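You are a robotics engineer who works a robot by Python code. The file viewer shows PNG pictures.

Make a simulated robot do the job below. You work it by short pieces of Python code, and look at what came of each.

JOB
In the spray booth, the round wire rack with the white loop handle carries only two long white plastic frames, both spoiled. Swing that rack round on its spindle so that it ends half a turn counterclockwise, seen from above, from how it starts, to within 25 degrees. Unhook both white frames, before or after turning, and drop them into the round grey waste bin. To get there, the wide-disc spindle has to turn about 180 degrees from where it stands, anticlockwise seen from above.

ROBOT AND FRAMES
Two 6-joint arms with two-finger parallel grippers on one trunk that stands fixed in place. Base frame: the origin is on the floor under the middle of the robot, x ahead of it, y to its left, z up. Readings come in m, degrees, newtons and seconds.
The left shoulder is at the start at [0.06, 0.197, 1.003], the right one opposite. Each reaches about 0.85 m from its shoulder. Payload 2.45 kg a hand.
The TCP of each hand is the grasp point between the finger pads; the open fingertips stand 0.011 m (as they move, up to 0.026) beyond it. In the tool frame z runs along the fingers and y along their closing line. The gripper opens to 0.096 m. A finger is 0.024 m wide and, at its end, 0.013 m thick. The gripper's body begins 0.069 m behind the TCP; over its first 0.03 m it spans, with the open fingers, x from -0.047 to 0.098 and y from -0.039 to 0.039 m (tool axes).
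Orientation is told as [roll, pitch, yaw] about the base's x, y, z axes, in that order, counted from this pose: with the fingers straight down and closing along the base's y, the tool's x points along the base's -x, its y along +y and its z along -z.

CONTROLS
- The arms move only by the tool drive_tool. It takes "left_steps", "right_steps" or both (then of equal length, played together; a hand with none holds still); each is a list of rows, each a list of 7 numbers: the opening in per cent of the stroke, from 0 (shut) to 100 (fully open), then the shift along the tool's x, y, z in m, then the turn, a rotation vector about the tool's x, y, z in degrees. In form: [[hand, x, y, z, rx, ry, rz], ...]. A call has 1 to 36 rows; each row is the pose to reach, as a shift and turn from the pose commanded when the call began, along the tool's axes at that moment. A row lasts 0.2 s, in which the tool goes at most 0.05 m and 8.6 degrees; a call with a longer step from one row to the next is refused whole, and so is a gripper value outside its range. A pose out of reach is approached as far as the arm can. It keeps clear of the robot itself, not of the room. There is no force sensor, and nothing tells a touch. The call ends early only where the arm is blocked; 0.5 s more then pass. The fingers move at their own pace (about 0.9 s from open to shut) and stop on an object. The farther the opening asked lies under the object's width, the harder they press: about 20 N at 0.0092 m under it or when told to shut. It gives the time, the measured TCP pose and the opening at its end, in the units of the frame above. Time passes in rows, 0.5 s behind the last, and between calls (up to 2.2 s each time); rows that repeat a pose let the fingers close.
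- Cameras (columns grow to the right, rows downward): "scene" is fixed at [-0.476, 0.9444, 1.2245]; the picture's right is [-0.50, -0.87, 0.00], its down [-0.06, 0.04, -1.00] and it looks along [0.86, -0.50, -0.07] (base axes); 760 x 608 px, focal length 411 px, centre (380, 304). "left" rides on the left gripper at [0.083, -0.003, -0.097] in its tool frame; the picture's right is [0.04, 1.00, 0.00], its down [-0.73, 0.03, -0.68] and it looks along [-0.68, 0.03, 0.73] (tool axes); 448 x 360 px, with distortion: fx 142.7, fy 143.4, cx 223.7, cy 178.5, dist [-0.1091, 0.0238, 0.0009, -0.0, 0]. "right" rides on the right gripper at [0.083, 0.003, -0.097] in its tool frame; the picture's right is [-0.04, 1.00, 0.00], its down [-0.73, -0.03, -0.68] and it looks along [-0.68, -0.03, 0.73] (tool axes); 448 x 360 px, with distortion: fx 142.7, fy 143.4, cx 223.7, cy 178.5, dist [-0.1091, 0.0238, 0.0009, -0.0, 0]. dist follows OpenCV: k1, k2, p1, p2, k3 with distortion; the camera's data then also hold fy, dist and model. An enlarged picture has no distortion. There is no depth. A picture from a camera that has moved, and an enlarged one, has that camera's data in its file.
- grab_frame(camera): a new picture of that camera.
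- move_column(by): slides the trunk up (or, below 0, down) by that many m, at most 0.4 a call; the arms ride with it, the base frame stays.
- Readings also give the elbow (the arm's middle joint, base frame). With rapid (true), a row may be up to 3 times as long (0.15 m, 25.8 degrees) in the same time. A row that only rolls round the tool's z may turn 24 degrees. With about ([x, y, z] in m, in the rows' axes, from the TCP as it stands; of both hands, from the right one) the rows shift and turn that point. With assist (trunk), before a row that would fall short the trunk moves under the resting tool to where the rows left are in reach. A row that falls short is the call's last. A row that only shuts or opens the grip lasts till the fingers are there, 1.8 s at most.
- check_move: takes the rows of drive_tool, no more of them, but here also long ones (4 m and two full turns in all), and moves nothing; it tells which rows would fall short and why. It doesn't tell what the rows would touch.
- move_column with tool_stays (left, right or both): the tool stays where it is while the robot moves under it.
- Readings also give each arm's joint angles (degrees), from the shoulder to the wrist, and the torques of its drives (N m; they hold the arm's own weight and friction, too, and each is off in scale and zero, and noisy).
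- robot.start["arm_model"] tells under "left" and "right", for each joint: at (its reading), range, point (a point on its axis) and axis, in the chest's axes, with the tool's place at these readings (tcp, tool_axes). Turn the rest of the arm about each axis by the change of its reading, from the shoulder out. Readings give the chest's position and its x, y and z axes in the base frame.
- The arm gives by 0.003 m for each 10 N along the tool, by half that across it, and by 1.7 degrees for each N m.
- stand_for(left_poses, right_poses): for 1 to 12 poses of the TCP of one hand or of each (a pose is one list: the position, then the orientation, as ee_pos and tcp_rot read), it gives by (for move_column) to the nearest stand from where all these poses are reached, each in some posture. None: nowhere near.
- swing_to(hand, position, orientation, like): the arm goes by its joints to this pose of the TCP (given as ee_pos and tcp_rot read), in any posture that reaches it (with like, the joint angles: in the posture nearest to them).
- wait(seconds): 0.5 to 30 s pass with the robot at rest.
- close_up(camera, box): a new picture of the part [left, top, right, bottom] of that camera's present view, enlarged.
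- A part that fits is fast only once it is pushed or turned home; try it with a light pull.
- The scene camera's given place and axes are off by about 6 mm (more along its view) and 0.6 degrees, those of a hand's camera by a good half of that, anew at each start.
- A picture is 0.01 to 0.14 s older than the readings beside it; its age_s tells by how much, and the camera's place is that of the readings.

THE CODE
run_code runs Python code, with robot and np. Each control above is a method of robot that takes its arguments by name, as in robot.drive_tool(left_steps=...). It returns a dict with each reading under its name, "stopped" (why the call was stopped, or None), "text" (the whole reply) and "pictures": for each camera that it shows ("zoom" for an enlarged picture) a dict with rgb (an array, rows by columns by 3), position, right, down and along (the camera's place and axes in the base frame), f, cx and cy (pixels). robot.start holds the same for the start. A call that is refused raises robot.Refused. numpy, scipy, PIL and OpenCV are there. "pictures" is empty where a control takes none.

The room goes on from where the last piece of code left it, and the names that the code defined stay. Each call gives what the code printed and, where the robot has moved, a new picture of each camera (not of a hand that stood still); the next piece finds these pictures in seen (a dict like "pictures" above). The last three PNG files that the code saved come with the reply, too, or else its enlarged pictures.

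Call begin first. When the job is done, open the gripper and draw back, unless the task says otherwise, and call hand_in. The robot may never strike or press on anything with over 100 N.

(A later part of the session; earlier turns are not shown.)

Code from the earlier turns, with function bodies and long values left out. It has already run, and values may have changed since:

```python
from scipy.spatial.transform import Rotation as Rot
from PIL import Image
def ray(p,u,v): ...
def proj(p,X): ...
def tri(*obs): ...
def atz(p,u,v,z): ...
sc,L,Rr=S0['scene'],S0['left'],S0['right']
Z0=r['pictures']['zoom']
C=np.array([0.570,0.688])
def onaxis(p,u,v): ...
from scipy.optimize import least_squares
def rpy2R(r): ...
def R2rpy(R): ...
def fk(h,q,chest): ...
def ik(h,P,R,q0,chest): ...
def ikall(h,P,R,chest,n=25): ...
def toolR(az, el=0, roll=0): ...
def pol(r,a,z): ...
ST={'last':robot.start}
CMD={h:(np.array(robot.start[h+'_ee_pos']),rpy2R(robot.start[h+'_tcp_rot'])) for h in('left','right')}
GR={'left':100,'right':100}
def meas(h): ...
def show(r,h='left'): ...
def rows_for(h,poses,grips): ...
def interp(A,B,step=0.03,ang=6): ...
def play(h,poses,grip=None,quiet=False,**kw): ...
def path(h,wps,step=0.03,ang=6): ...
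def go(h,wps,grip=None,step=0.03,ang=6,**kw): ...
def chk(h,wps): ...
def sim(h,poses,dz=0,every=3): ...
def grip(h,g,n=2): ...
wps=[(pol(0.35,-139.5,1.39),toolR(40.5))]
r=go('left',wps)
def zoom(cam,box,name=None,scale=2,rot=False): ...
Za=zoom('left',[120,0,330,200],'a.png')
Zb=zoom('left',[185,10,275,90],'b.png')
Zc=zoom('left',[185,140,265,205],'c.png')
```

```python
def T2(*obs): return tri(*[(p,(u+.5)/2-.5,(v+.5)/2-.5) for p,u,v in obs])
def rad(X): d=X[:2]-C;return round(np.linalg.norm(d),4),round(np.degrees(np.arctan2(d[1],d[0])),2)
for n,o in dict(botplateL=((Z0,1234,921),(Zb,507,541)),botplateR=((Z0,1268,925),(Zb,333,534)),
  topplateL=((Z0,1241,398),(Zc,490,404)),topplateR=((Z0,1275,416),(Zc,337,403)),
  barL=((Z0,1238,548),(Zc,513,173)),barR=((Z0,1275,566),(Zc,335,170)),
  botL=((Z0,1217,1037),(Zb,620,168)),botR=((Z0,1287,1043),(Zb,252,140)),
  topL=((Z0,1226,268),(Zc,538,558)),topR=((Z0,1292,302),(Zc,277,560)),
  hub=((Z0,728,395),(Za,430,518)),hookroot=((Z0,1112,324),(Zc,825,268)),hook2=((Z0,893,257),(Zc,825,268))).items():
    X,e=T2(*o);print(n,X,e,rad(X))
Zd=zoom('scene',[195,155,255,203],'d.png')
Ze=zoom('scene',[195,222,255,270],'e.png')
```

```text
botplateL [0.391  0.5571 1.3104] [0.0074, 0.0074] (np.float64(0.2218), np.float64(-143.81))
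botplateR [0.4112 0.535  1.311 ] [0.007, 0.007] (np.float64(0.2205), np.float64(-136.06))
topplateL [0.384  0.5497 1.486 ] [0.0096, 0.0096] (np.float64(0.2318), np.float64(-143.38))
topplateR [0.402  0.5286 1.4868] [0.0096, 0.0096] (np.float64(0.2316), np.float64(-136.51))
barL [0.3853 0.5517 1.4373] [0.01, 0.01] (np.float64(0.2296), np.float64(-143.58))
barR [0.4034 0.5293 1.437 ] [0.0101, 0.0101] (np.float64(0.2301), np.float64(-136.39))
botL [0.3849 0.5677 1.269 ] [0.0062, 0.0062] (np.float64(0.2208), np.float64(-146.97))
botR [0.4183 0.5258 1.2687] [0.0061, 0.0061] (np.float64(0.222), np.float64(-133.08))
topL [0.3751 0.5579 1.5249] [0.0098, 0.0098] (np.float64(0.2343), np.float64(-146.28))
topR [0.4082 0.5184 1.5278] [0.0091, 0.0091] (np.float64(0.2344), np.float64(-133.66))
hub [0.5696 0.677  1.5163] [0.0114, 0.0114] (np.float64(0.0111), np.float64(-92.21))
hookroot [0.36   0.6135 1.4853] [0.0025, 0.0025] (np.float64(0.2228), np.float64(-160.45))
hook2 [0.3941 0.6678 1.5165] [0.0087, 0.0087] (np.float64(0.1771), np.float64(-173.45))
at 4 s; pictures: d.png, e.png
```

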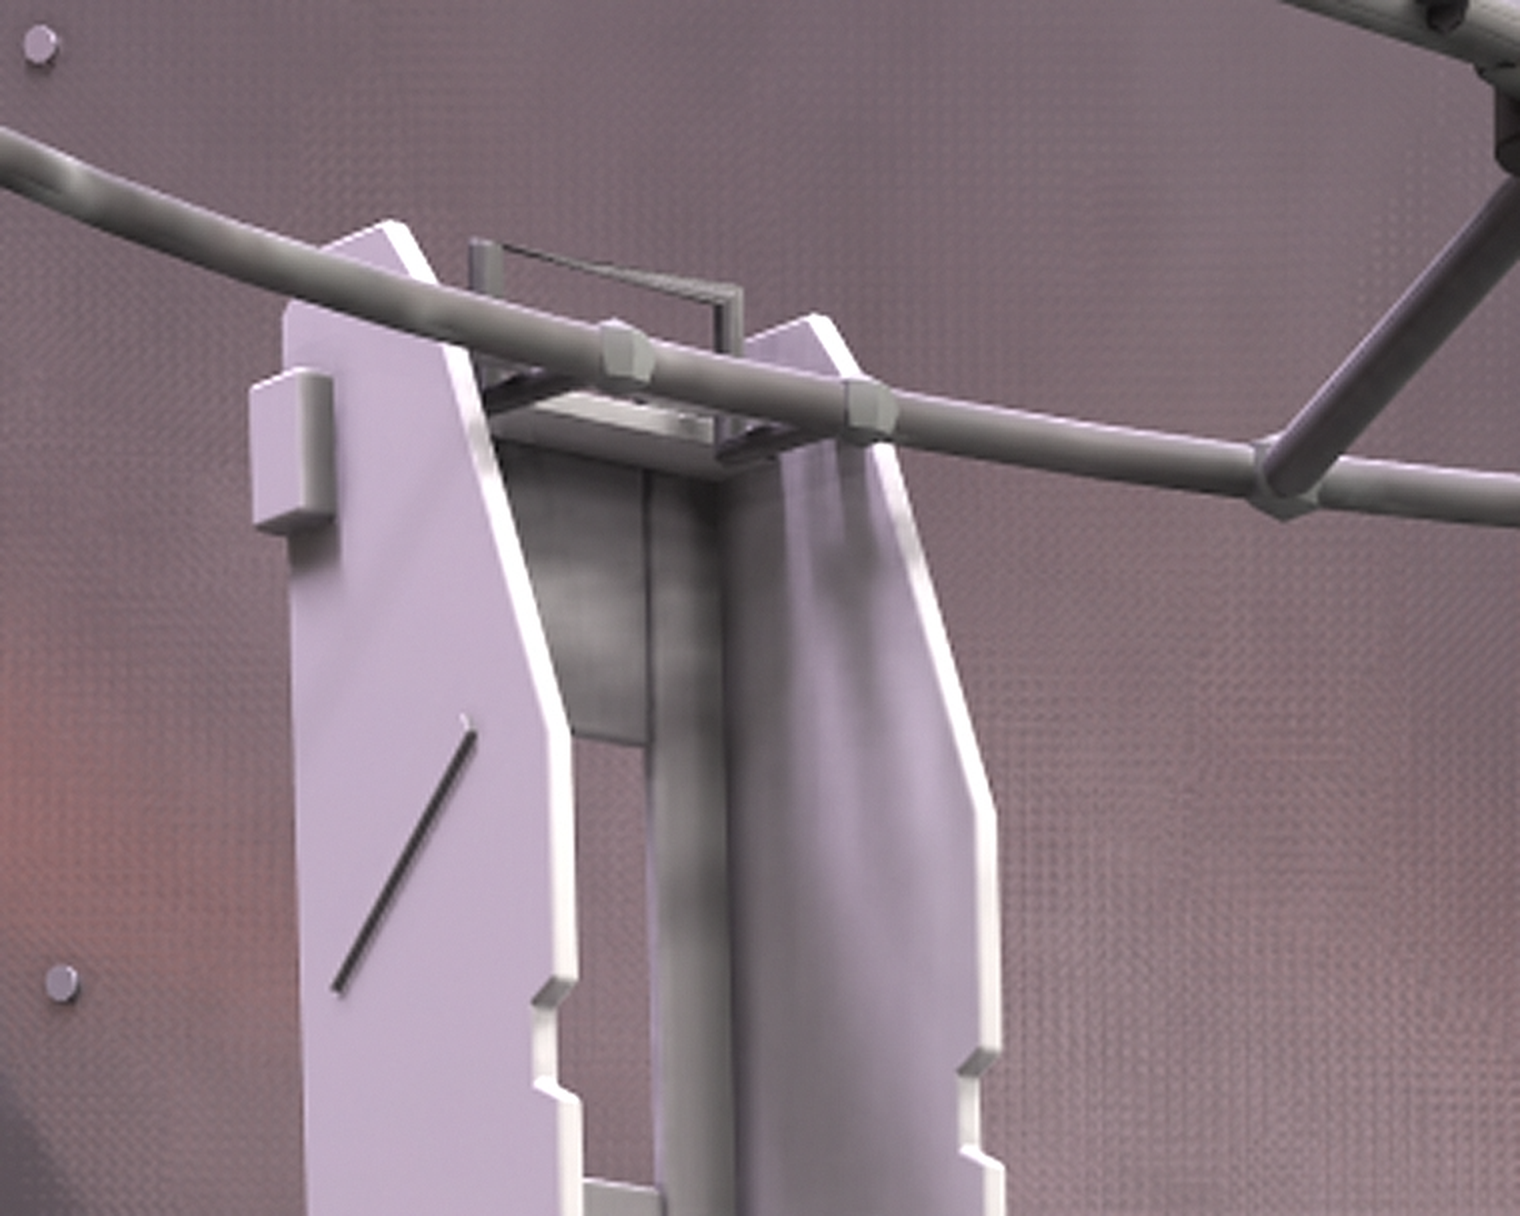

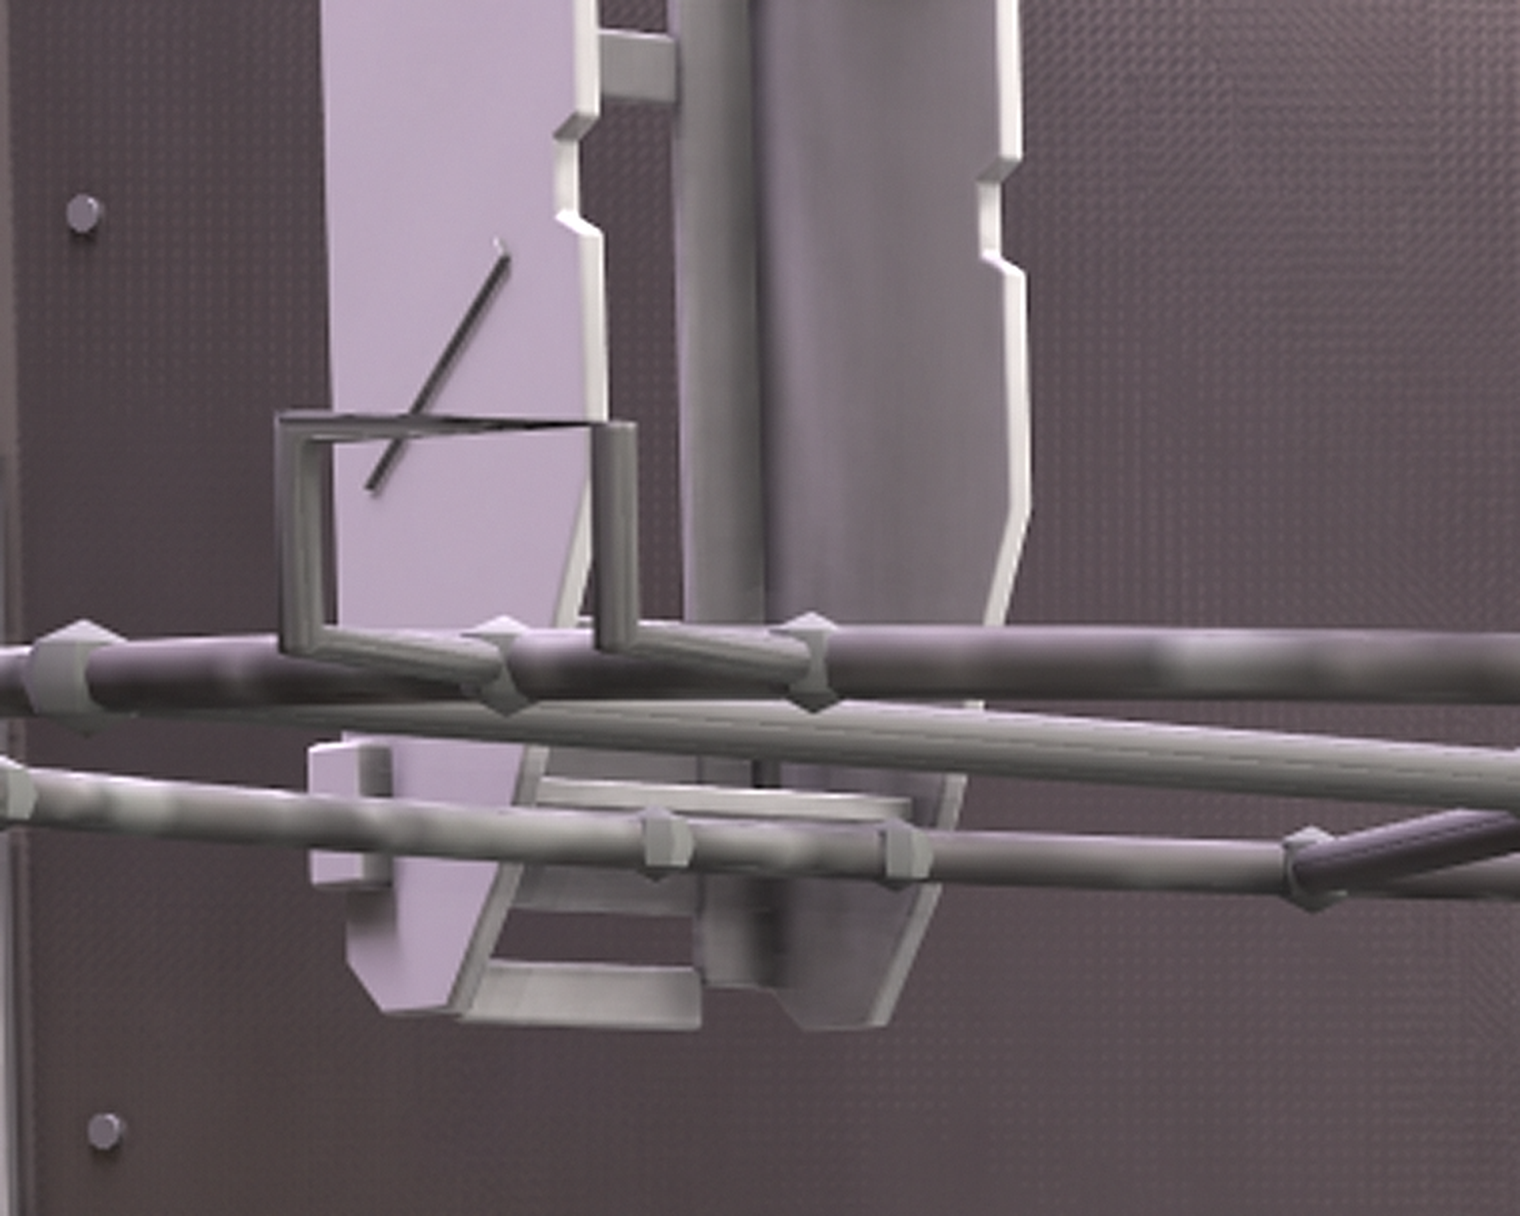

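```python
def plane(p,a,b):
    o,d1=ray(p,*a);_,d2=ray(p,*b);n=np.cross(d1,d2);return n/np.linalg.norm(n),o
n1,o1=plane(sc,(172,5),(355,165));n2,o2=plane(Za,(0,311),(448,346))
d=np.cross(n1,n2);d/=np.linalg.norm(d)
X=np.linalg.solve(np.array([n1,n2,d]),[n1@o1,n2@o2,d@np.r_[C,1.5]]);print('beam',X,d)
wps=[(pol(0.35,-139.5,1.39),toolR(40.5,0,-90)),(pol(0.35,-139.5,1.45),toolR(40.5,0,-180)),(pol(0.30,-139.5,1.56),toolR(40.5,0,-180))]
sim('left',path('left',wps),every=5)
wps=[(pol(0.35,-139.5,1.39),toolR(40.5,0,90)),(pol(0.35,-139.5,1.45),toolR(40.5,0,180)),(pol(0.30,-139.5,1.56),toolR(40.5,0,180))]
sim('left',path('left',wps),every=5)
```

```text
beam [0.1474 0.5136 1.3287] [-0.4576  0.8489  0.2643]
0 [0.304 0.461 1.39 ] [-15. -39.   0. 111. -92.  52.  67.] 0.0 elb [-0.12  0.34  1.25]
5 [0.304 0.461 1.39 ] [-15. -39.   0. 111. -92.  52.  97.] 0.0 elb [-0.12  0.34  1.25]
10 [0.304 0.461 1.39 ] [-15. -39.   0. 111. -92.  52. 127.] 0.0 elb [-0.12  0.34  1.25]
15 [0.304 0.461 1.394] [-16. -38.   0. 110. -92.  53. 157.] 0.0 elb [-0.11  0.34  1.25]
18 [0.304 0.461 1.406] [-19. -37.   0. 107. -91.  55. 172.] 0.003 elb [-0.11  0.35  1.25]
19 [0.304 0.461 1.41 ] [-18. -37.   0. 104. -87.  55. 172.] 0.047 elb [-0.1   0.35  1.25]
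20 [0.304 0.461 1.414] [-15. -37.   0. 101. -81.  51. 172.] 0.089 elb [-0.11  0.34  1.26]
21 [0.304 0.461 1.418] [ -7. -37.   0. 100. -72.  43. 172.] 0.124 elb [-0.11  0.31  1.27]
22 [0.304 0.461 1.422] [  2. -38.   0.  99. -63.  34. 172.] 0.149 elb [-0.12  0.29  1.27]
23 [0.304 0.461 1.426] [  8. -38.   0.  99. -54.  29. 172.] 0.166 elb [-0.12  0.27  1.28]
24 [0.304 0.461 1.43 ] [ 12. -38.   0.  99. -47.  25. 172.] 0.18 elb [-0.12  0.26  1.28]
25 [0.304 0.461 1.434] [ 15. -38.   0.  99. -40.  23. 172.] 0.192 elb [-0.11  0.25  1.29]
26 [0.304 0.461 1.438] [ 18. -38.   0.  98. -33.  22. 172.] 0.202 elb [-0.11  0.24  1.29]
27 [0.304 0.461 1.442] [ 20. -38.   0.  98. -26.  20. 172.] 0.212 elb [-0.11  0.24  1.29]
28 [0.304 0.461 1.446] [ 22. -38.   0.  97. -19.  20. 172.] 0.221 elb [-0.11  0.23  1.29]
29 [0.304 0.461 1.45 ] [ 24. -38.   0.  97. -12.  19. 172.] 0.23 elb [-0.1   0.23  1.29]
30 [0.311 0.467 1.472] [ 22. -35.   0.  90. -13.  23. 172.] 0.24 elb [-0.09  0.24  1.3 ]
31 [0.319 0.474 1.494] [ 20. -31.   0.  82. -15.  27. 172.] 0.249 elb [-0.07  0.26  1.31]
32 [0.327 0.48  1.516] [ 18. -26.   0.  73. -16.  32. 172.] 0.255 elb [-0.05  0.27  1.31]
33 [0.334 0.487 1.538] [ 14. -21.   0.  62. -20.  39. 172.] 0.257 elb [-0.02  0.29  1.32]
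34 [0.342 0.493 1.56 ] [-22.  10.   0.   2. -62.  76. 172.] 0.126 elb [0.15 0.27 1.32]
0 [0.304 0.461 1.39 ] [-15. -39.   0. 111. -92.  52.  55.] 0.0 elb [-0.12  0.34  1.25]
5 [0.304 0.461 1.39 ] [-15. -39.   0. 111. -92.  52.  25.] 0.0 elb [-0.12  0.34  1.25]
10 [0.304 0.461 1.39 ] [-15. -39.   0. 111. -92.  52.  -5.] 0.0 elb [-0.12  0.34  1.25]
15 [0.304 0.461 1.394] [-16. -38.   0. 110. -92.  52. -35.] 0.0 elb [-0.11  0.34  1.25]
20 [0.304 0.461 1.414] [-20. -37.   0. 105. -91.  57. -69.] 0.0 elb [-0.1   0.35  1.25]
25 [0.304 0.461 1.434] [ -25.  -35.    0.  100.  -91.   61. -103.] 0.0 elb [-0.09  0.36  1.26]
30 [0.311 0.467 1.472] [ -27.  -30.    0.   89.  -89.   62. -134.] 0.0 elb [-0.06  0.36  1.27]
34 [0.342 0.493 1.56 ] [ -23.  -12.    0.   52.  -76.   62. -156.] 0.0 elb [0.03 0.32 1.31]
at 4 s; pictures: none, as the robot has not moved
```

```python
r=go('left',[(pol(0.35,-139.5,1.39),toolR(40.5,0,90)),(pol(0.35,-139.5,1.39),toolR(40.5,0,180))],ang=8)
Zf=zoom('left',[140,0,310,180],'a.png')
P2=r['pictures']
r=go('left',[(pol(0.29,-139.5,1.54),toolR(40.5,0,180))])
P3=r['pictures']
Zg=zoom('left',[160,40,290,170],'b.png')
```

```text
t 9.7 stop None pos [0.3031, 0.4613, 1.3903] rot [24.8, 89.8, -114.7] w 0.0962 
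 q [-16.4, -38.8, 0.0, 110.4, -92.3, 53.3, -119.0] tq [0.79, 3.58, 0.27, -6.05, -1.23, -0.66, 0.08] elb [-0.1147, 0.3423, 1.2504] chest [0.0005, -0.0009, 1.0007]
 err [-0.0008  0.0006  0.0003] 0.2
t 11.5 stop None pos [0.3484, 0.4999, 1.541] rot [17.4, 89.7, -122.1] w 0.0962 
 q [-16.8, -14.3, 0.0, 58.5, -73.2, 57.2, -152.3] tq [-0.44, -0.72, 0.37, -3.39, -0.97, -1.39, 0.12] elb [0.0145, 0.327, 1.3122] chest [0.0004, -0.001, 1.0007]
 err [-0.0011  0.0002  0.001 ] 0.3
at 12 s; pictures: scene, left, a.png, b.png
```

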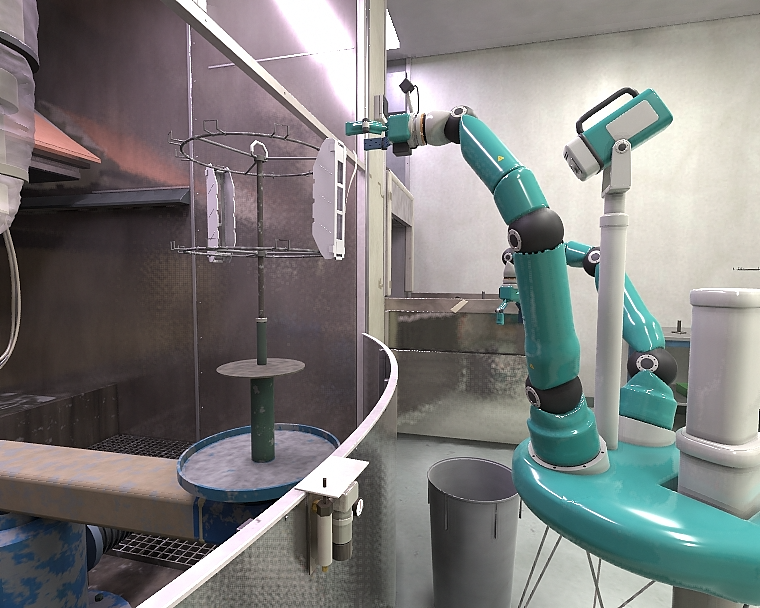

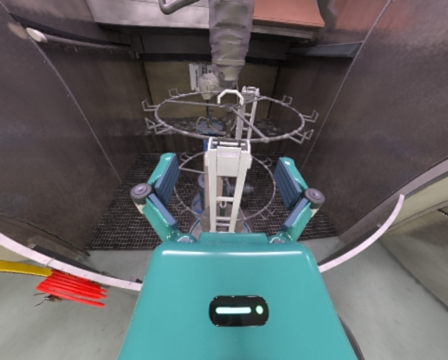

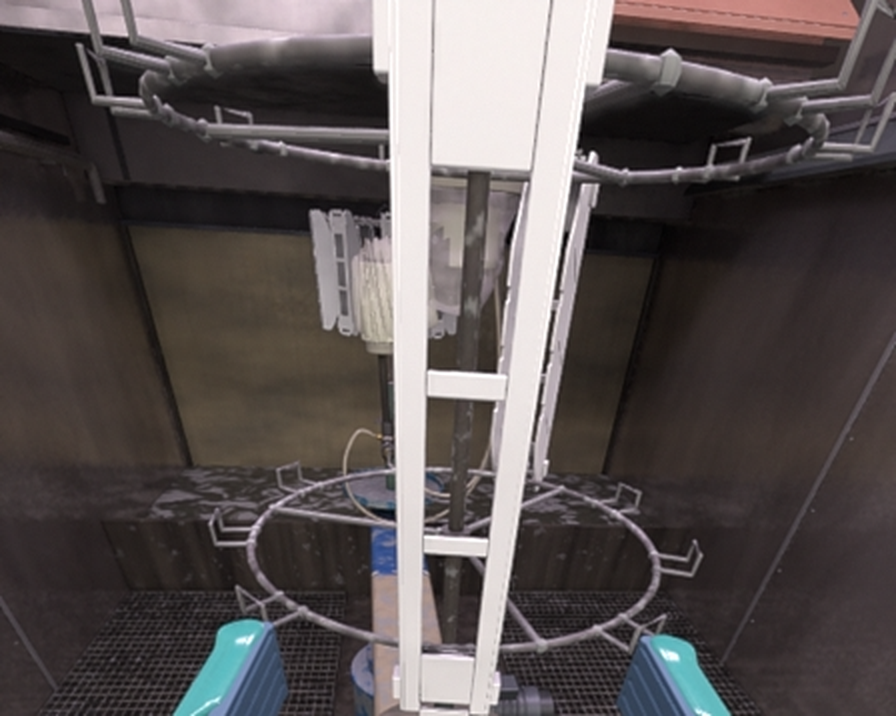

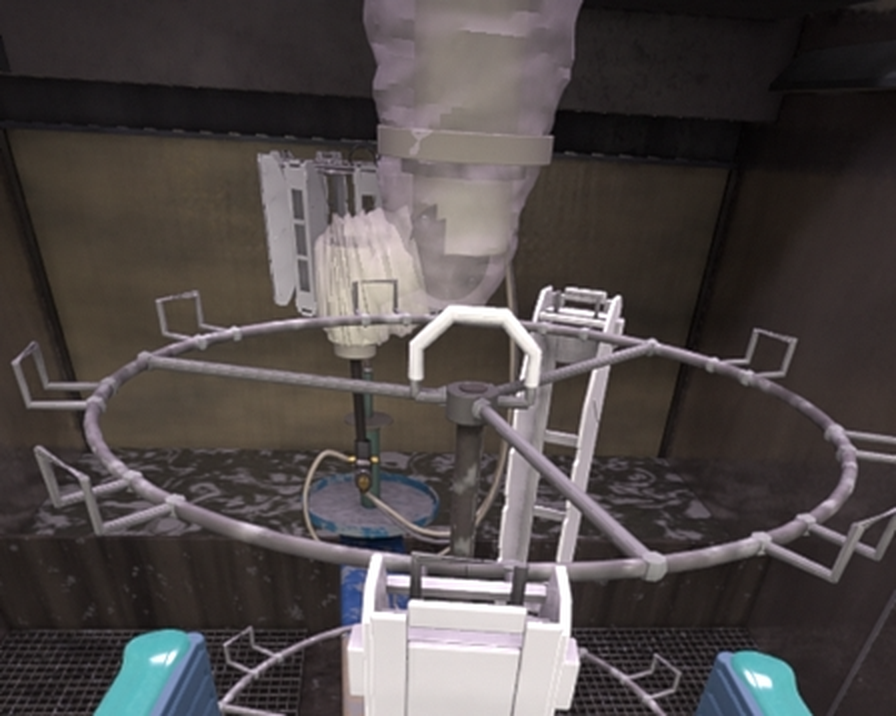

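```python
Zh=zoom('left',[198,130,258,178],'a.png')
Zi=zoom('left',[228,78,272,114],'b.png')
Zj=zoom('left',[130,70,330,230],'c.png')
```

```text
at 12 s; pictures: a.png, b.png, c.png
```

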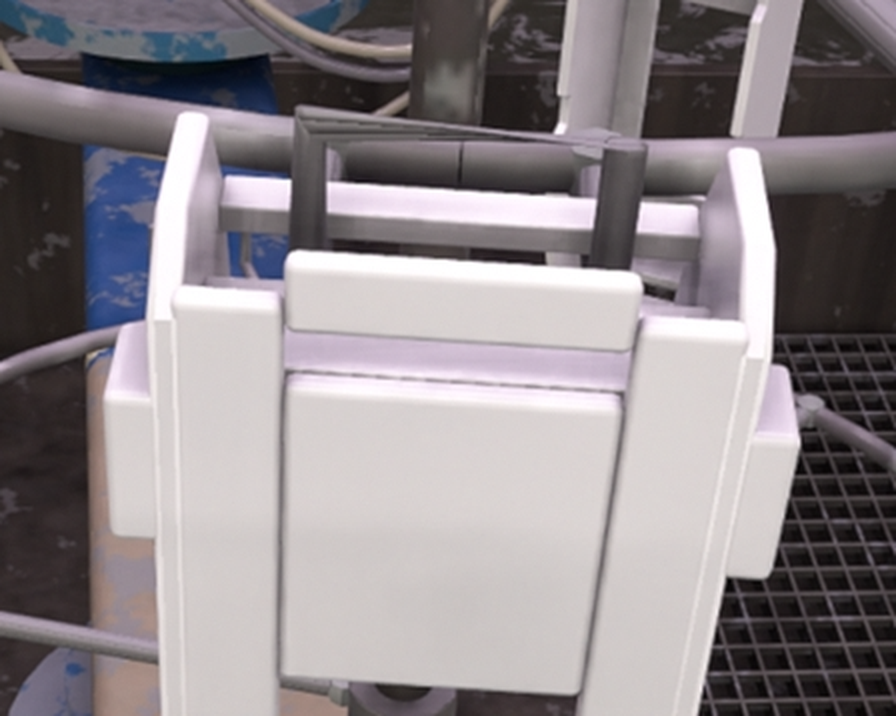

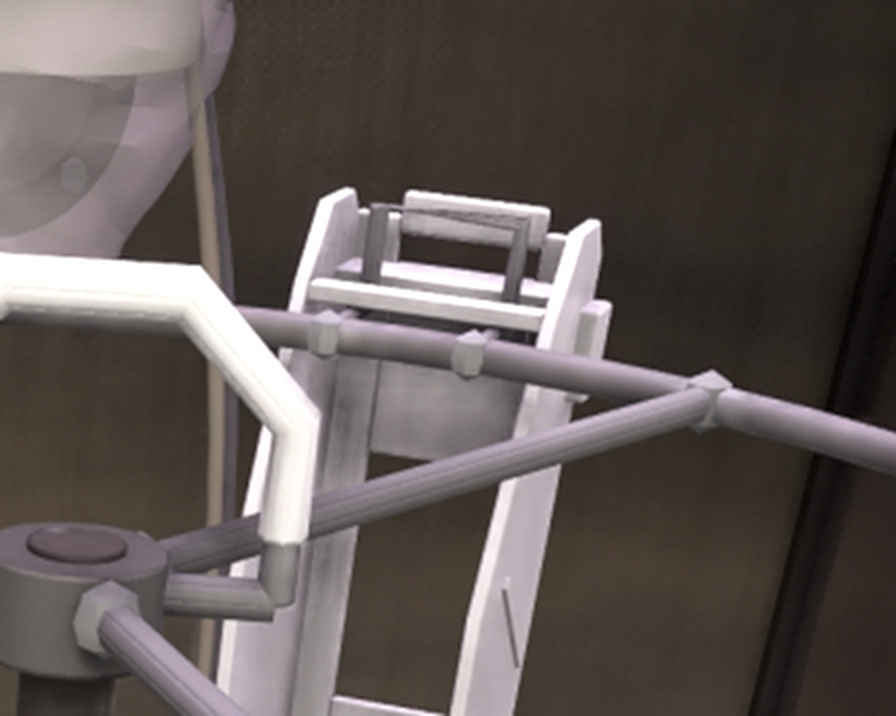

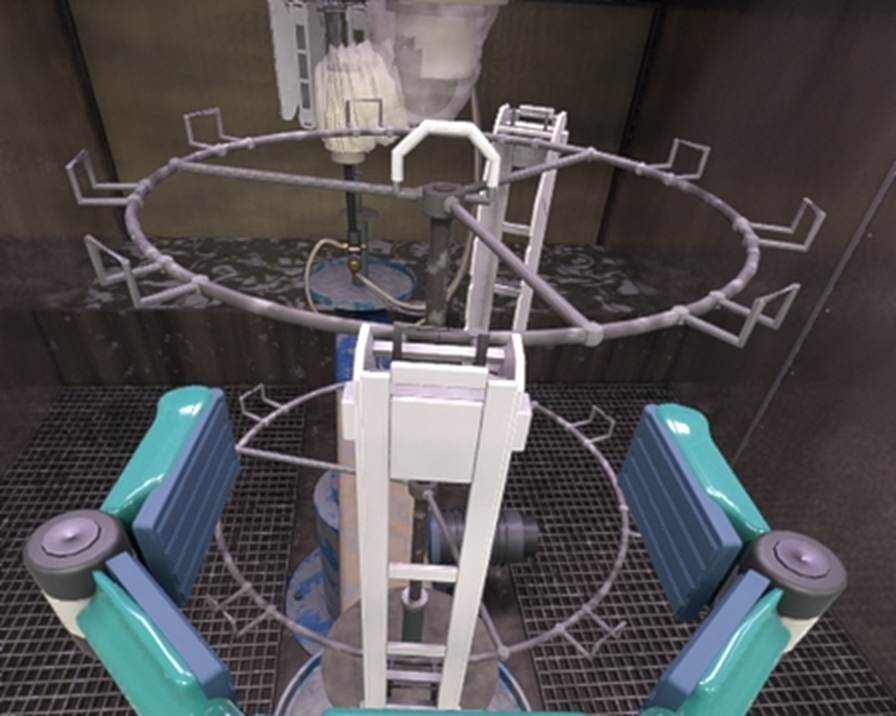

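```python
pts=dict(spoke=((Zc,127,325),(Zf,668,70),(Zj,592,333)),
 hub=((Za,430,518),(Zj,441,203)),
 topplL=((Zc,490,404),(Zf,432,166),(Zh,282,676)),topplR=((Zc,337,403),(Zf,531,171),(Zh,579,694)),
 botplL=((Zb,507,541),(Zf,422,657)),botplR=((Zb,333,534),(Zf,474,658)),
 barL=((Zc,513,173),(Zf,428,372),(Zj,390,567)),barR=((Zc,335,170),(Zf,507,376),(Zj,456,569)),
 tabL=((Zc,478,576),(Zh,287,262)),tabR=((Zc,335,573),(Zh,641,284)),
 sp2=((Zf,203,128),(Zj,176,162)),sp3=((Za,343,463),(Zj,591,153)),
 lowspoke=((Zb,75,300),(Zf,540,645),(Zj,503,653)),lowsp2=((Zf,277,509),(Zj,243,448)),
 hook180=((Zc,825,268),(Zj,201,283)))
PT={}
for n,o in pts.items():
    X,e=T2(*o);PT[n]=X;print(n,X,e,rad(X))
```

```text
spoke [0.4718 0.5185 1.5201] [0.004, 0.0026, 0.002] (np.float64(0.1959), np.float64(-120.09))
hub [0.5563 0.6617 1.5191] [0.0028, 0.0028] (np.float64(0.0297), np.float64(-117.47))
topplL [0.3813 0.5404 1.4907] [0.0044, 0.0023, 0.0023] (np.float64(0.2395), np.float64(-141.96))
topplR [0.3984 0.5184 1.4909] [0.0047, 0.0025, 0.0026] (np.float64(0.2412), np.float64(-135.34))
botplL [0.3808 0.5423 1.3171] [0.0036, 0.0036] (np.float64(0.2388), np.float64(-142.4))
botplR [0.3993 0.5221 1.3173] [0.0033, 0.0033] (np.float64(0.238), np.float64(-135.81))
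barL [0.3818 0.5409 1.442 ] [0.005, 0.0024, 0.0028] (np.float64(0.2389), np.float64(-142.0))
barR [0.3994 0.5198 1.4425] [0.0042, 0.0027, 0.0021] (np.float64(0.2396), np.float64(-135.41))
tabL [0.3796 0.5406 1.5365] [0.0035, 0.0035] (np.float64(0.2408), np.float64(-142.24))
tabR [0.3973 0.5186 1.5364] [0.0033, 0.0033] (np.float64(0.2419), np.float64(-135.55))
sp2 [0.489  0.8221 1.5209] [0.0001, 0.0001] (np.float64(0.1567), np.float64(121.14))
sp3 [0.7317 0.6624 1.5201] [0.0073, 0.0073] (np.float64(0.1638), np.float64(-9.0))
lowspoke [0.4733 0.5206 1.2893] [0.0038, 0.0018, 0.002] (np.float64(0.1933), np.float64(-120.01))
lowsp2 [0.4913 0.8194 1.2872] [0.0007, 0.0007] (np.float64(0.1532), np.float64(120.92))
hook180 [0.3917 0.6586 1.5206] [0.0038, 0.0038] (np.float64(0.1807), np.float64(-170.63))
at 12 s; pictures: none, as the robot has not moved
```

```python
CAMR=np.array([[0.04,1,0],[-0.73,0.03,-0.68],[-0.68,0.03,0.73]])
def corr(p,x):
    q=dict(p);B=np.array([p['right'],p['down'],p['along']]).T
    q['position']=np.array(p['position'])+B@x[:3]
    B2=B@Rot.from_rotvec(x[3:6]).as_matrix()
    q['right'],q['down'],q['along']=B2.T
    return q
def iss(p): return abs(p['position'][0]+0.476)<1e-3
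# (pic, ring, angle rel. to frame A hook, delta sign, u, v)
ob=[(Z0,1,-100,0,300,247),(Z0,1,140,0,632,487),(Z0,1,-80,-1,413,228),(Z0,1,-80,1,490,219),(Z0,1,-40,-1,805,240),(Z0,1,-40,1,893,257),
(Z0,1,120,1,752,497),(Z0,1,120,-1,815,500),(Z0,1,80,1,1008,490),(Z0,1,80,-1,1057,483),(Z0,0,-100,0,317,979),(Z0,0,140,0,640,1031),(Z0,0,-80,-1,428,978),(Z0,0,-80,1,507,977),(Z0,0,-40,-1,815,980),(Z0,0,-40,1,902,985),
(Zd,1,160,1,627,352),(Zd,1,160,-1,868,407),(Zd,1,140,0,1285,478),(Ze,0,160,1,665,843),(Ze,0,160,-1,907,853),
(Zg,1,20,0,654,565),(Zg,1,-100,0,147,357),(Zg,1,140,0,651,346),(Zg,1,-40,1,174,502),(Zg,1,-40,-1,133,480),(Zg,1,40,-1,761,541),(Zg,1,40,1,807,521),(Zg,1,-120,-1,236,333),(Zg,1,-120,1,203,342),(Zg,1,120,1,711,365),(Zg,1,120,-1,747,377),
(Zi,1,160,1,325,333),(Zi,1,160,-1,470,353),(Zi,1,140,0,710,400),
(Zj,0,20,0,503,653),(Zj,0,-100,0,243,448),(Zf,1,20,0,668,70),(Zf,1,-100,0,203,128),(Zf,0,20,0,540,645),(Zf,0,-100,0,277,509),(Zf,0,140,0,563,488),
(Zc,1,20,0,127,325),(Zc,1,-40,1,825,268),(Zc,1,0,-1,465,348),(Zb,0,20,0,75,300),(Za,1,140,0,343,463)]
free=dict(topplL=((Z0,1241,398),)+pts['topplL'],topplR=((Z0,1275,416),)+pts['topplR'],botplL=((Z0,1234,921),)+pts['botplL'],botplR=((Z0,1268,925),)+pts['botplR'],barL=((Z0,1238,548),)+pts['barL'],barR=((Z0,1275,566),)+pts['barR'],tabL=pts['tabL'],tabR=pts['tabR'])
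fn=list(free)
def res(x,det=False):
    cx,cy,R,zl,zt,th,dl=x[:7];xs=x[7:13];xh=x[13:19];out=[]
    def e(p,X,u,v):
        q=corr(p,xs if iss(p) else xh)
        d=proj(q,X)[0]-np.array([(u+.5)/2-.5,(v+.5)/2-.5])
        return d/(1.0+p['f']/1000)
    for p,rg,a,s,u,v in ob:
        an=np.radians(th+a+s*dl);out+=list(e(p,[cx+R*np.cos(an),cy+R*np.sin(an),zt if rg else zl],u,v))
    for i,n in enumerate(fn):
        for p,u,v in free[n]: out+=list(e(p,x[19+3*i:22+3*i],u,v))
    if det: return np.array(out).reshape(-1,2)
    return np.r_[out,xs[:2]/.006,xs[2]/.012,xs[3:]/np.radians(.6),xh[:3]/.003,xh[3:]/np.radians(.35)]
x0=np.r_[.564,.668,.175,1.288,1.52,-139.5,4.5,np.zeros(12),np.concatenate([PT[n] for n in fn])]
s=least_squares(res,x0,loss='soft_l1',x_scale='jac');x=s.x
print(x[:7]);print('scene',x[7:10],np.degrees(x[10:13]));print('hand',x[13:16],np.degrees(x[16:19]))
print(np.round(np.linalg.norm(res(x,True),axis=1),1))
XS,XH=x[7:13].copy(),x[13:19].copy();C=x[:2].copy();RR,ZL,ZT,TH0,DL=x[2:7]
for i,n in enumerate(fn): print(n,x[19+3*i:22+3*i],rad(x[19+3*i:22+3*i]))
def cc(p): return corr(p,XS if iss(p) else XH)
def T2(*obs): return tri(*[(cc(p),(u+.5)/2-.5,(v+.5)/2-.5) for p,u,v in obs])
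```

```text
[   0.5674    0.6694    0.1738    1.2882    1.5211 -142.0163    4.5887]
scene [ 0.0034 -0.0024  0.0027] [ 0.6248  0.6604 -0.2869]
hand [-0.0037 -0.0012 -0.0002] [ 0.1205  0.0842 -0.1219]
[1.  0.5 0.3 1.3 0.7 1.  1.2 0.6 0.8 0.9 1.  0.5 0.3 0.4 1.3 1.4 0.5 0.3
 0.5 0.5 0.6 0.6 1.4 0.2 0.9 0.3 0.4 0.6 0.7 1.5 1.3 0.8 0.9 0.7 1.  0.5
 2.2 0.1 1.4 0.9 1.3 1.2 1.1 0.7 0.9 1.  2.6 0.4 0.5 0.6 0.2 0.9 0.4 0.5
 0.7 0.6 0.1 0.3 0.3 0.1 0.4 1.  0.5 0.2 0.8 1.1 0.6 0.4 0.7 0.2 0.1 0.1
 0. ]
topplL [0.3825 0.5431 1.4913] (np.float64(0.2239), np.float64(-145.66))
topplR [0.3999 0.521  1.4915] (np.float64(0.2238), np.float64(-138.47))
botplL [0.3844 0.5456 1.3157] (np.float64(0.2209), np.float64(-145.9))
botplR [0.4028 0.5243 1.3159] (np.float64(0.2194), np.float64(-138.59))
barL [0.3828 0.5438 1.4423] (np.float64(0.2233), np.float64(-145.75))
barR [0.4007 0.522  1.4425] (np.float64(0.2225), np.float64(-138.52))
tabL [0.3815 0.5424 1.5368] (np.float64(0.2251), np.float64(-145.66))
tabR [0.3996 0.5204 1.5364] (np.float64(0.2244), np.float64(-138.4))
at 12 s; pictures: none, as the robot has not moved
```

```python
def loc(X,a):
    e=np.array([np.cos(np.radians(a)),np.sin(np.radians(a))]);t=np.array([-e[1],e[0]]);d=X[:2]-C
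    return np.array([d@e,d@t,X[2]])
def onlat(p,u,v,a,lat):
    o,d=ray(cc(p),(u+.5)/2-.5,(v+.5)/2-.5);l0=loc(o,a);l1=loc(o+d,a)-l0
    return l0+l1*(lat-l0[1])/l1[1]
def onr(p,u,v,a,r_):
    o,d=ray(cc(p),(u+.5)/2-.5,(v+.5)/2-.5);l0=loc(o,a);l1=loc(o+d,a)-l0
    return l0+l1*(r_-l0[0])/l1[0]
print('edges',onr(Zf,393,300,TH0,.222),onr(Zf,551,300,TH0,.222))
for u,v in [(1163,255),(1205,254),(1226,268),(1078,446),(1073,888),(1148,1049),(1195,1049),(1217,1037),(1117,428),(1199,488),(1115,622),(1197,684),(1115,816),(1194,877)]:
    print((u,v),onlat(Z0,u,v,TH0,-0.026))
print('hook elbow',T2((Z0,913,232),(Zg,100,528)),'top',T2((Z0,915,172),(Zg,84,477)))
for o in (((Z0,913,232),(Zg,100,528)),((Z0,915,172),(Zg,84,477))): print(loc(T2(*o)[0],TH0-40))
for u,v in [(228,178),(222,210),(700,208),(700,236)]: print(onlat(Zh,u,v,TH0,-0.0225 if u<400 else 0.0225), onr(Zh,u,v,TH0,0.19))
print('hook top',onr(Zh,310,108,TH0,0.204),onr(Zh,628,146,TH0,0.204))
```

```text
edges [ 0.222  -0.0266  1.4611] [0.222  0.0248 1.4636]
(1163, 255) [ 0.1998 -0.026   1.5372]
(1205, 254) [ 0.2157 -0.026   1.5357]
(1226, 268) [ 0.2236 -0.026   1.5302]
(1078, 446) [ 0.1666 -0.026   1.477 ]
(1073, 888) [ 0.1639 -0.026   1.3266]
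(1148, 1049) [ 0.1932 -0.026   1.2707]
(1195, 1049) [ 0.2115 -0.026   1.2705]
(1217, 1037) [ 0.2199 -0.026   1.2744]
(1117, 428) [ 0.1819 -0.026   1.4816]
(1199, 488) [ 0.2133 -0.026   1.4588]
(1115, 622) [ 0.1808 -0.026   1.4165]
(1197, 684) [ 0.2124 -0.026   1.3936]
(1115, 816) [ 0.1806 -0.026   1.3507]
(1194, 877) [ 0.2112 -0.026   1.3288]
hook elbow (array([0.3669, 0.6627, 1.5203]), [0.0004, 0.0004]) top (array([0.366 , 0.6619, 1.5377]), [0.0003, 0.0003])
[0.2002 0.0137 1.5203]
[0.201  0.0146 1.5377]
[ 0.1895 -0.0225  1.5248] [ 0.19   -0.0225  1.525 ]
[ 0.1953 -0.0225  1.5246] [ 0.19   -0.0231  1.5216]
[0.1929 0.0225 1.5266] [0.19   0.0229 1.525 ]
[0.1958 0.0225 1.5253] [0.19   0.0234 1.522 ]
hook top [ 0.204  -0.0139  1.5398] [0.204  0.0138 1.5381]
at 12 s; pictures: none, as the robot has not moved
```

```python
aA=TH0; RA=toolR(aA+180,0,180)
wps=[(pol(0.30,aA,1.50),RA),(pol(0.29,aA,1.43),RA),(pol(0.205,aA,1.43),RA)]
sim('left',path('left',wps+[(pol(0.207,aA,1.452),RA),(pol(0.30,aA,1.452),RA)]),every=2)
r=go('left',wps[:2])
r=go('left',wps[2:],step=0.015)
Zk=zoom('scene',[290,120,410,270],'a.png')
```

```text
0 [0.34  0.492 1.52 ] [ -16.  -20.    0.   69.  -75.   54. -147.] 0.0 elb [-0.02  0.33  1.3 ]
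2 [0.334 0.487 1.477] [ -10.  -27.    0.   84.  -75.   47. -140.] 0.0 elb [-0.06  0.32  1.29]
4 [0.339 0.491 1.43 ] [   1.  -31.    0.   96.  -76.   35. -131.] 0.0 elb [-0.08  0.3   1.29]
6 [0.383 0.526 1.43 ] [  13.  -22.    0.   89.  -67.   25. -136.] 0.0 elb [-0.03  0.29  1.31]
8 [0.404 0.542 1.452] [  14.  -17.    0.   79.  -58.   26. -146.] 0.0 elb [0.   0.3  1.32]
10 [0.368 0.513 1.452] [   7.  -24.    0.   86.  -67.   32. -140.] 0.0 elb [-0.04  0.29  1.31]
12 [0.331 0.485 1.452] [  -7.  -30.    0.   92.  -77.   43. -135.] 0.0 elb [-0.08  0.32  1.29]
t 13.0 stop None pos [0.3376, 0.4915, 1.432] rot [-156.8, 89.9, 61.5] w 0.0962 
 q [-0.2, -30.8, 0.0, 96.1, -77.3, 36.8, -130.9] tq [-0.26, -0.4, 0.23, -6.46, -0.91, -0.88, 0.07] elb [-0.0806, 0.3015, 1.2906] chest [0.0005, -0.001, 1.0007]
 err [-0.0012  0.0006  0.002 ] 0.33
t 14.6 stop None pos [0.4054, 0.5424, 1.4305] rot [-73.7, 89.8, 144.3] w 0.0962 
 q [15.8, -18.2, 0.0, 85.0, -64.5, 22.5, -138.0] tq [-0.68, -5.35, 0.29, -6.47, -0.72, -1.21, 0.13] elb [-0.0084, 0.2939, 1.3177] chest [0.0005, -0.001, 1.0007]
 err [-0.0004 -0.0008  0.0005] 0.2
at 15 s; pictures: scene, left, a.png
```

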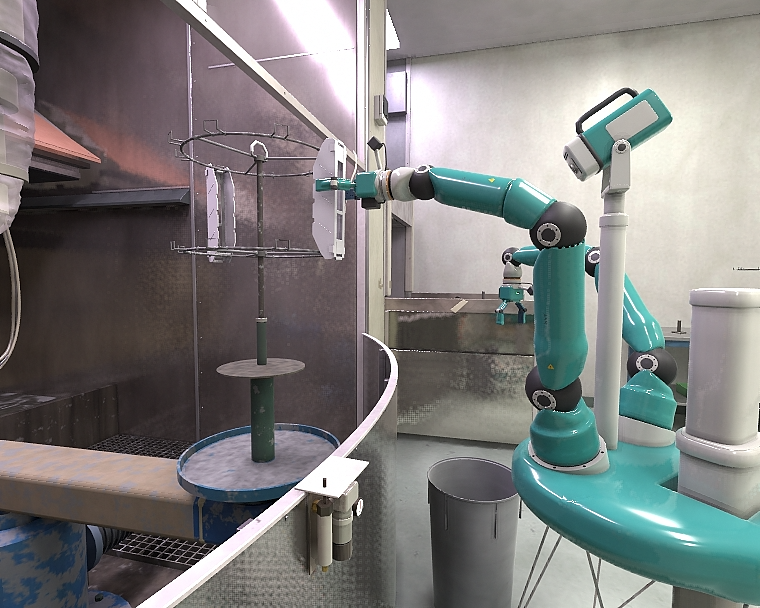

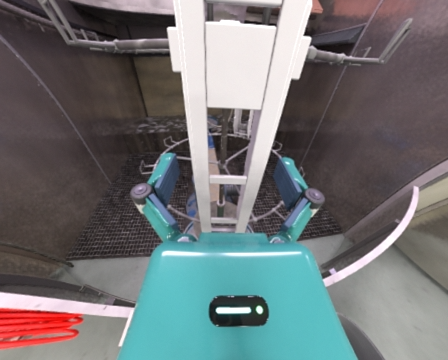

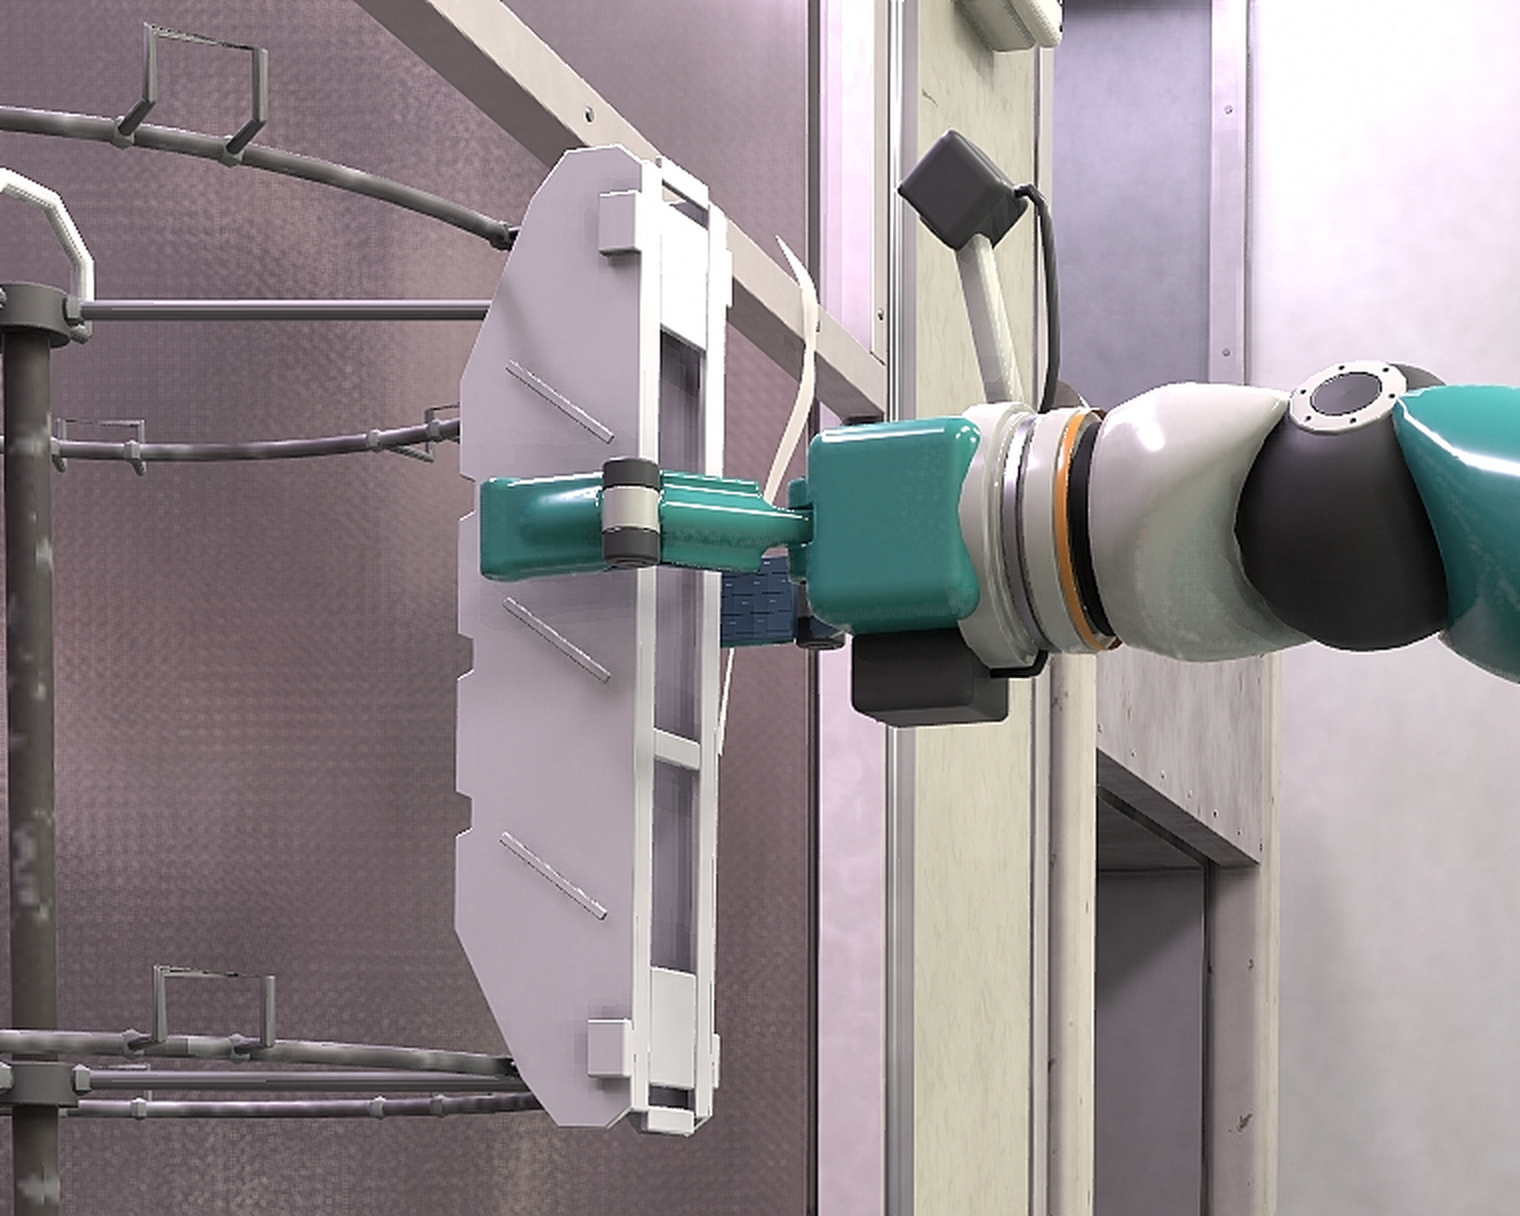

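```python
Zdisc0=zoom('scene',[210,340,310,420])
Zpost0=zoom('scene',[212,370,332,466])
r=grip('left',60,2)
r=grip('left',0,3)
Zk=zoom('scene',[290,120,410,270],'a.png')
```

```text
t 15.7 stop None pos [0.4055, 0.5429, 1.4303] rot [-76.7, 89.9, 141.6] w 0.058 
 q [16.0, -18.2, 0.0, 85.0, -64.3, 22.4, -138.2] tq [-0.96, -5.24, 0.38, -6.55, -0.66, -1.13, 0.09] elb [-0.0084, 0.2939, 1.3177] chest [0.0006, -0.001, 1.0007]
 err [-0.0003 -0.0003  0.0003] 0.33
t 16.9 stop None pos [0.405, 0.543, 1.4309] rot [-66.0, 89.9, 152.4] w 0.0518 
 q [16.0, -18.2, 0.0, 84.8, -64.0, 22.4, -138.5] tq [-0.66, -5.28, 0.52, -6.56, -0.76, -1.25, 0.16] elb [-0.0084, 0.2939, 1.3177] chest [0.0006, -0.001, 1.0007]
 err [-0.0008 -0.0002  0.0009] 0.43
at 17 s; pictures: scene, left, a.png
```

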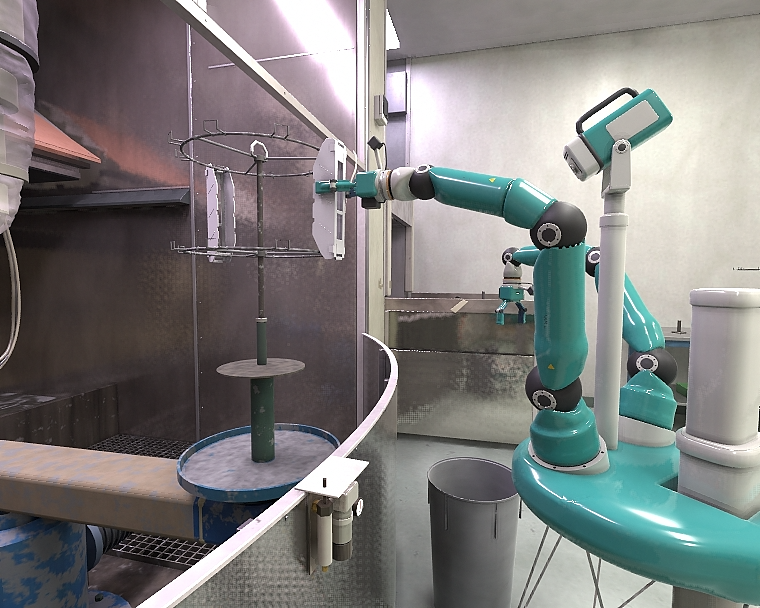

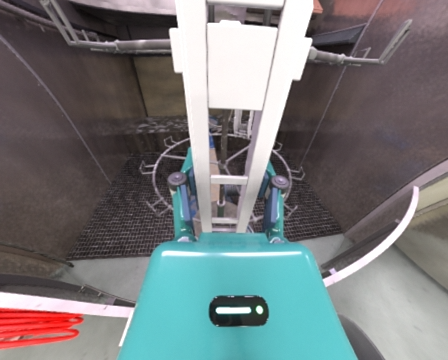

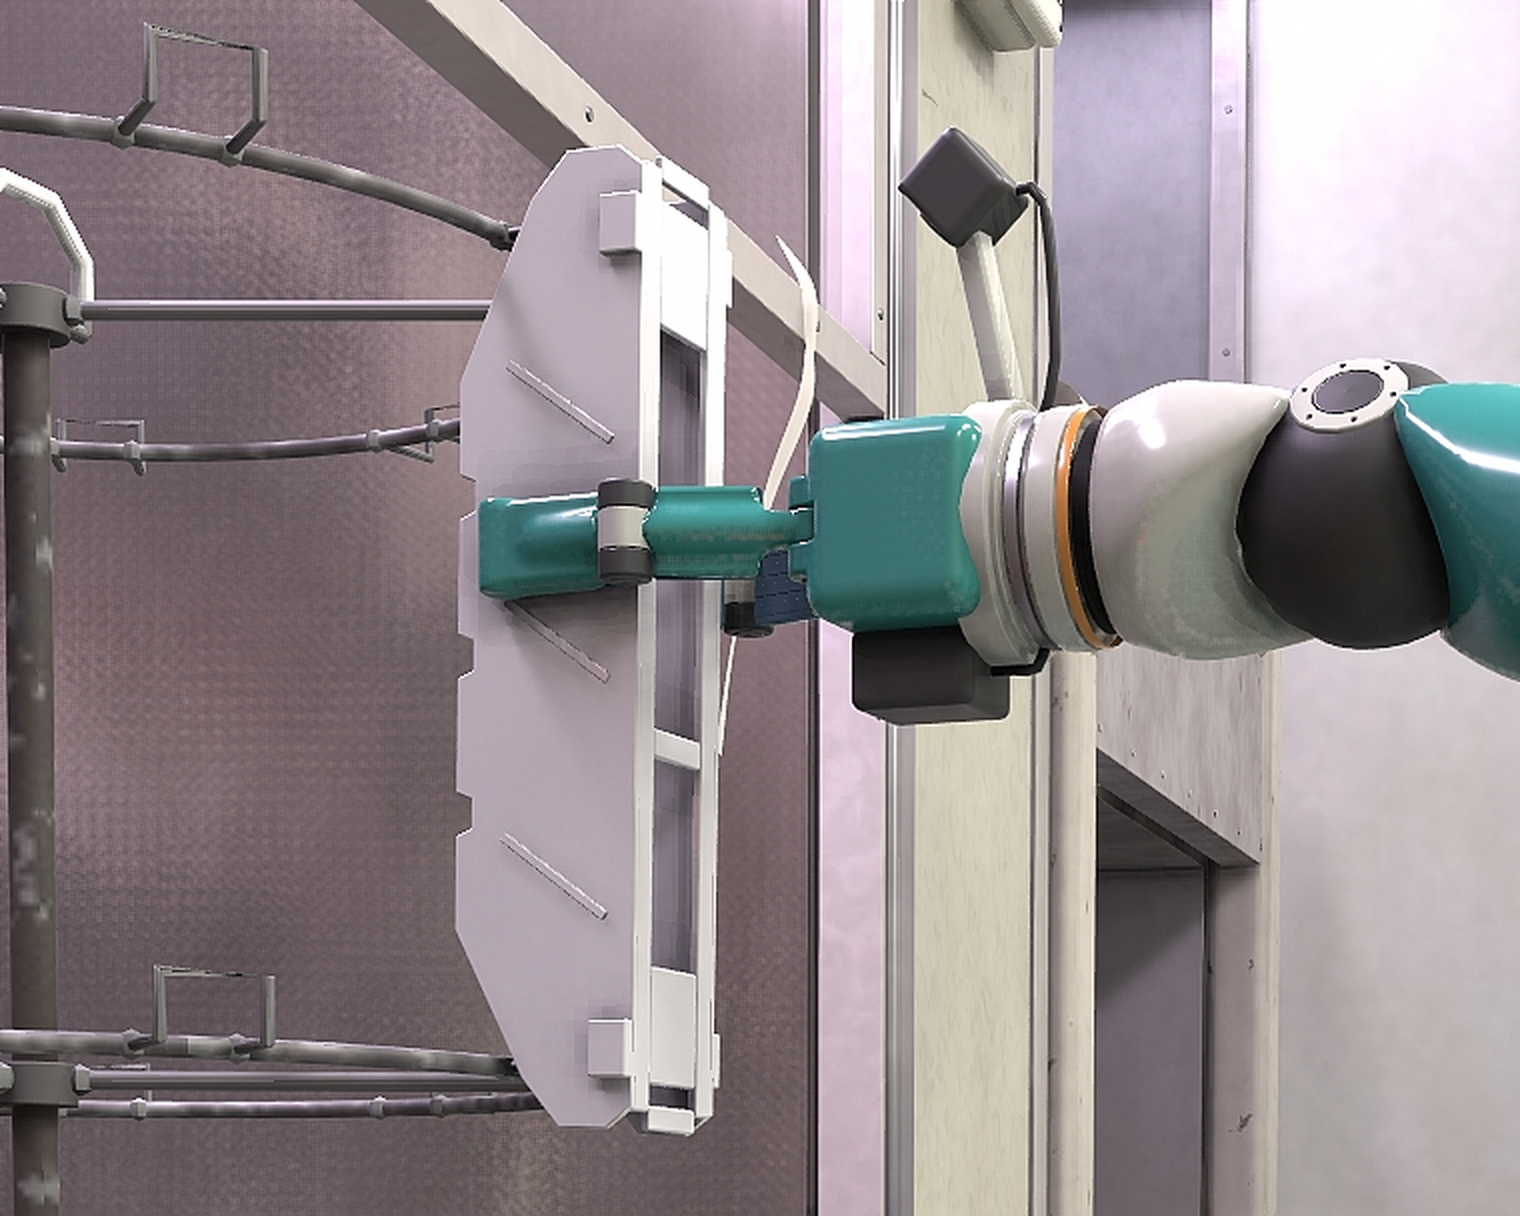

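```python
r=go('left',[(pol(0.2065,aA,1.453),RA)],step=0.005)
Zk=zoom('scene',[290,120,410,270],'a.png')
Zl=zoom('left',[140,0,330,152],'b.png')
```

```text
t 18.5 stop None pos [0.4046, 0.5431, 1.4538] rot [-94.9, 90.0, 123.1] w 0.0518 
 q [13.4, -16.6, 0.0, 78.8, -58.9, 26.6, -145.3] tq [-0.78, -5.01, 0.18, -7.08, -0.63, -1.47, 0.07] elb [-0.0007, 0.297, 1.32] chest [0.0006, -0.0009, 1.0007]
 err [-0.      0.0008  0.0008] 0.02
at 18 s; pictures: scene, left, a.png, b.png
```

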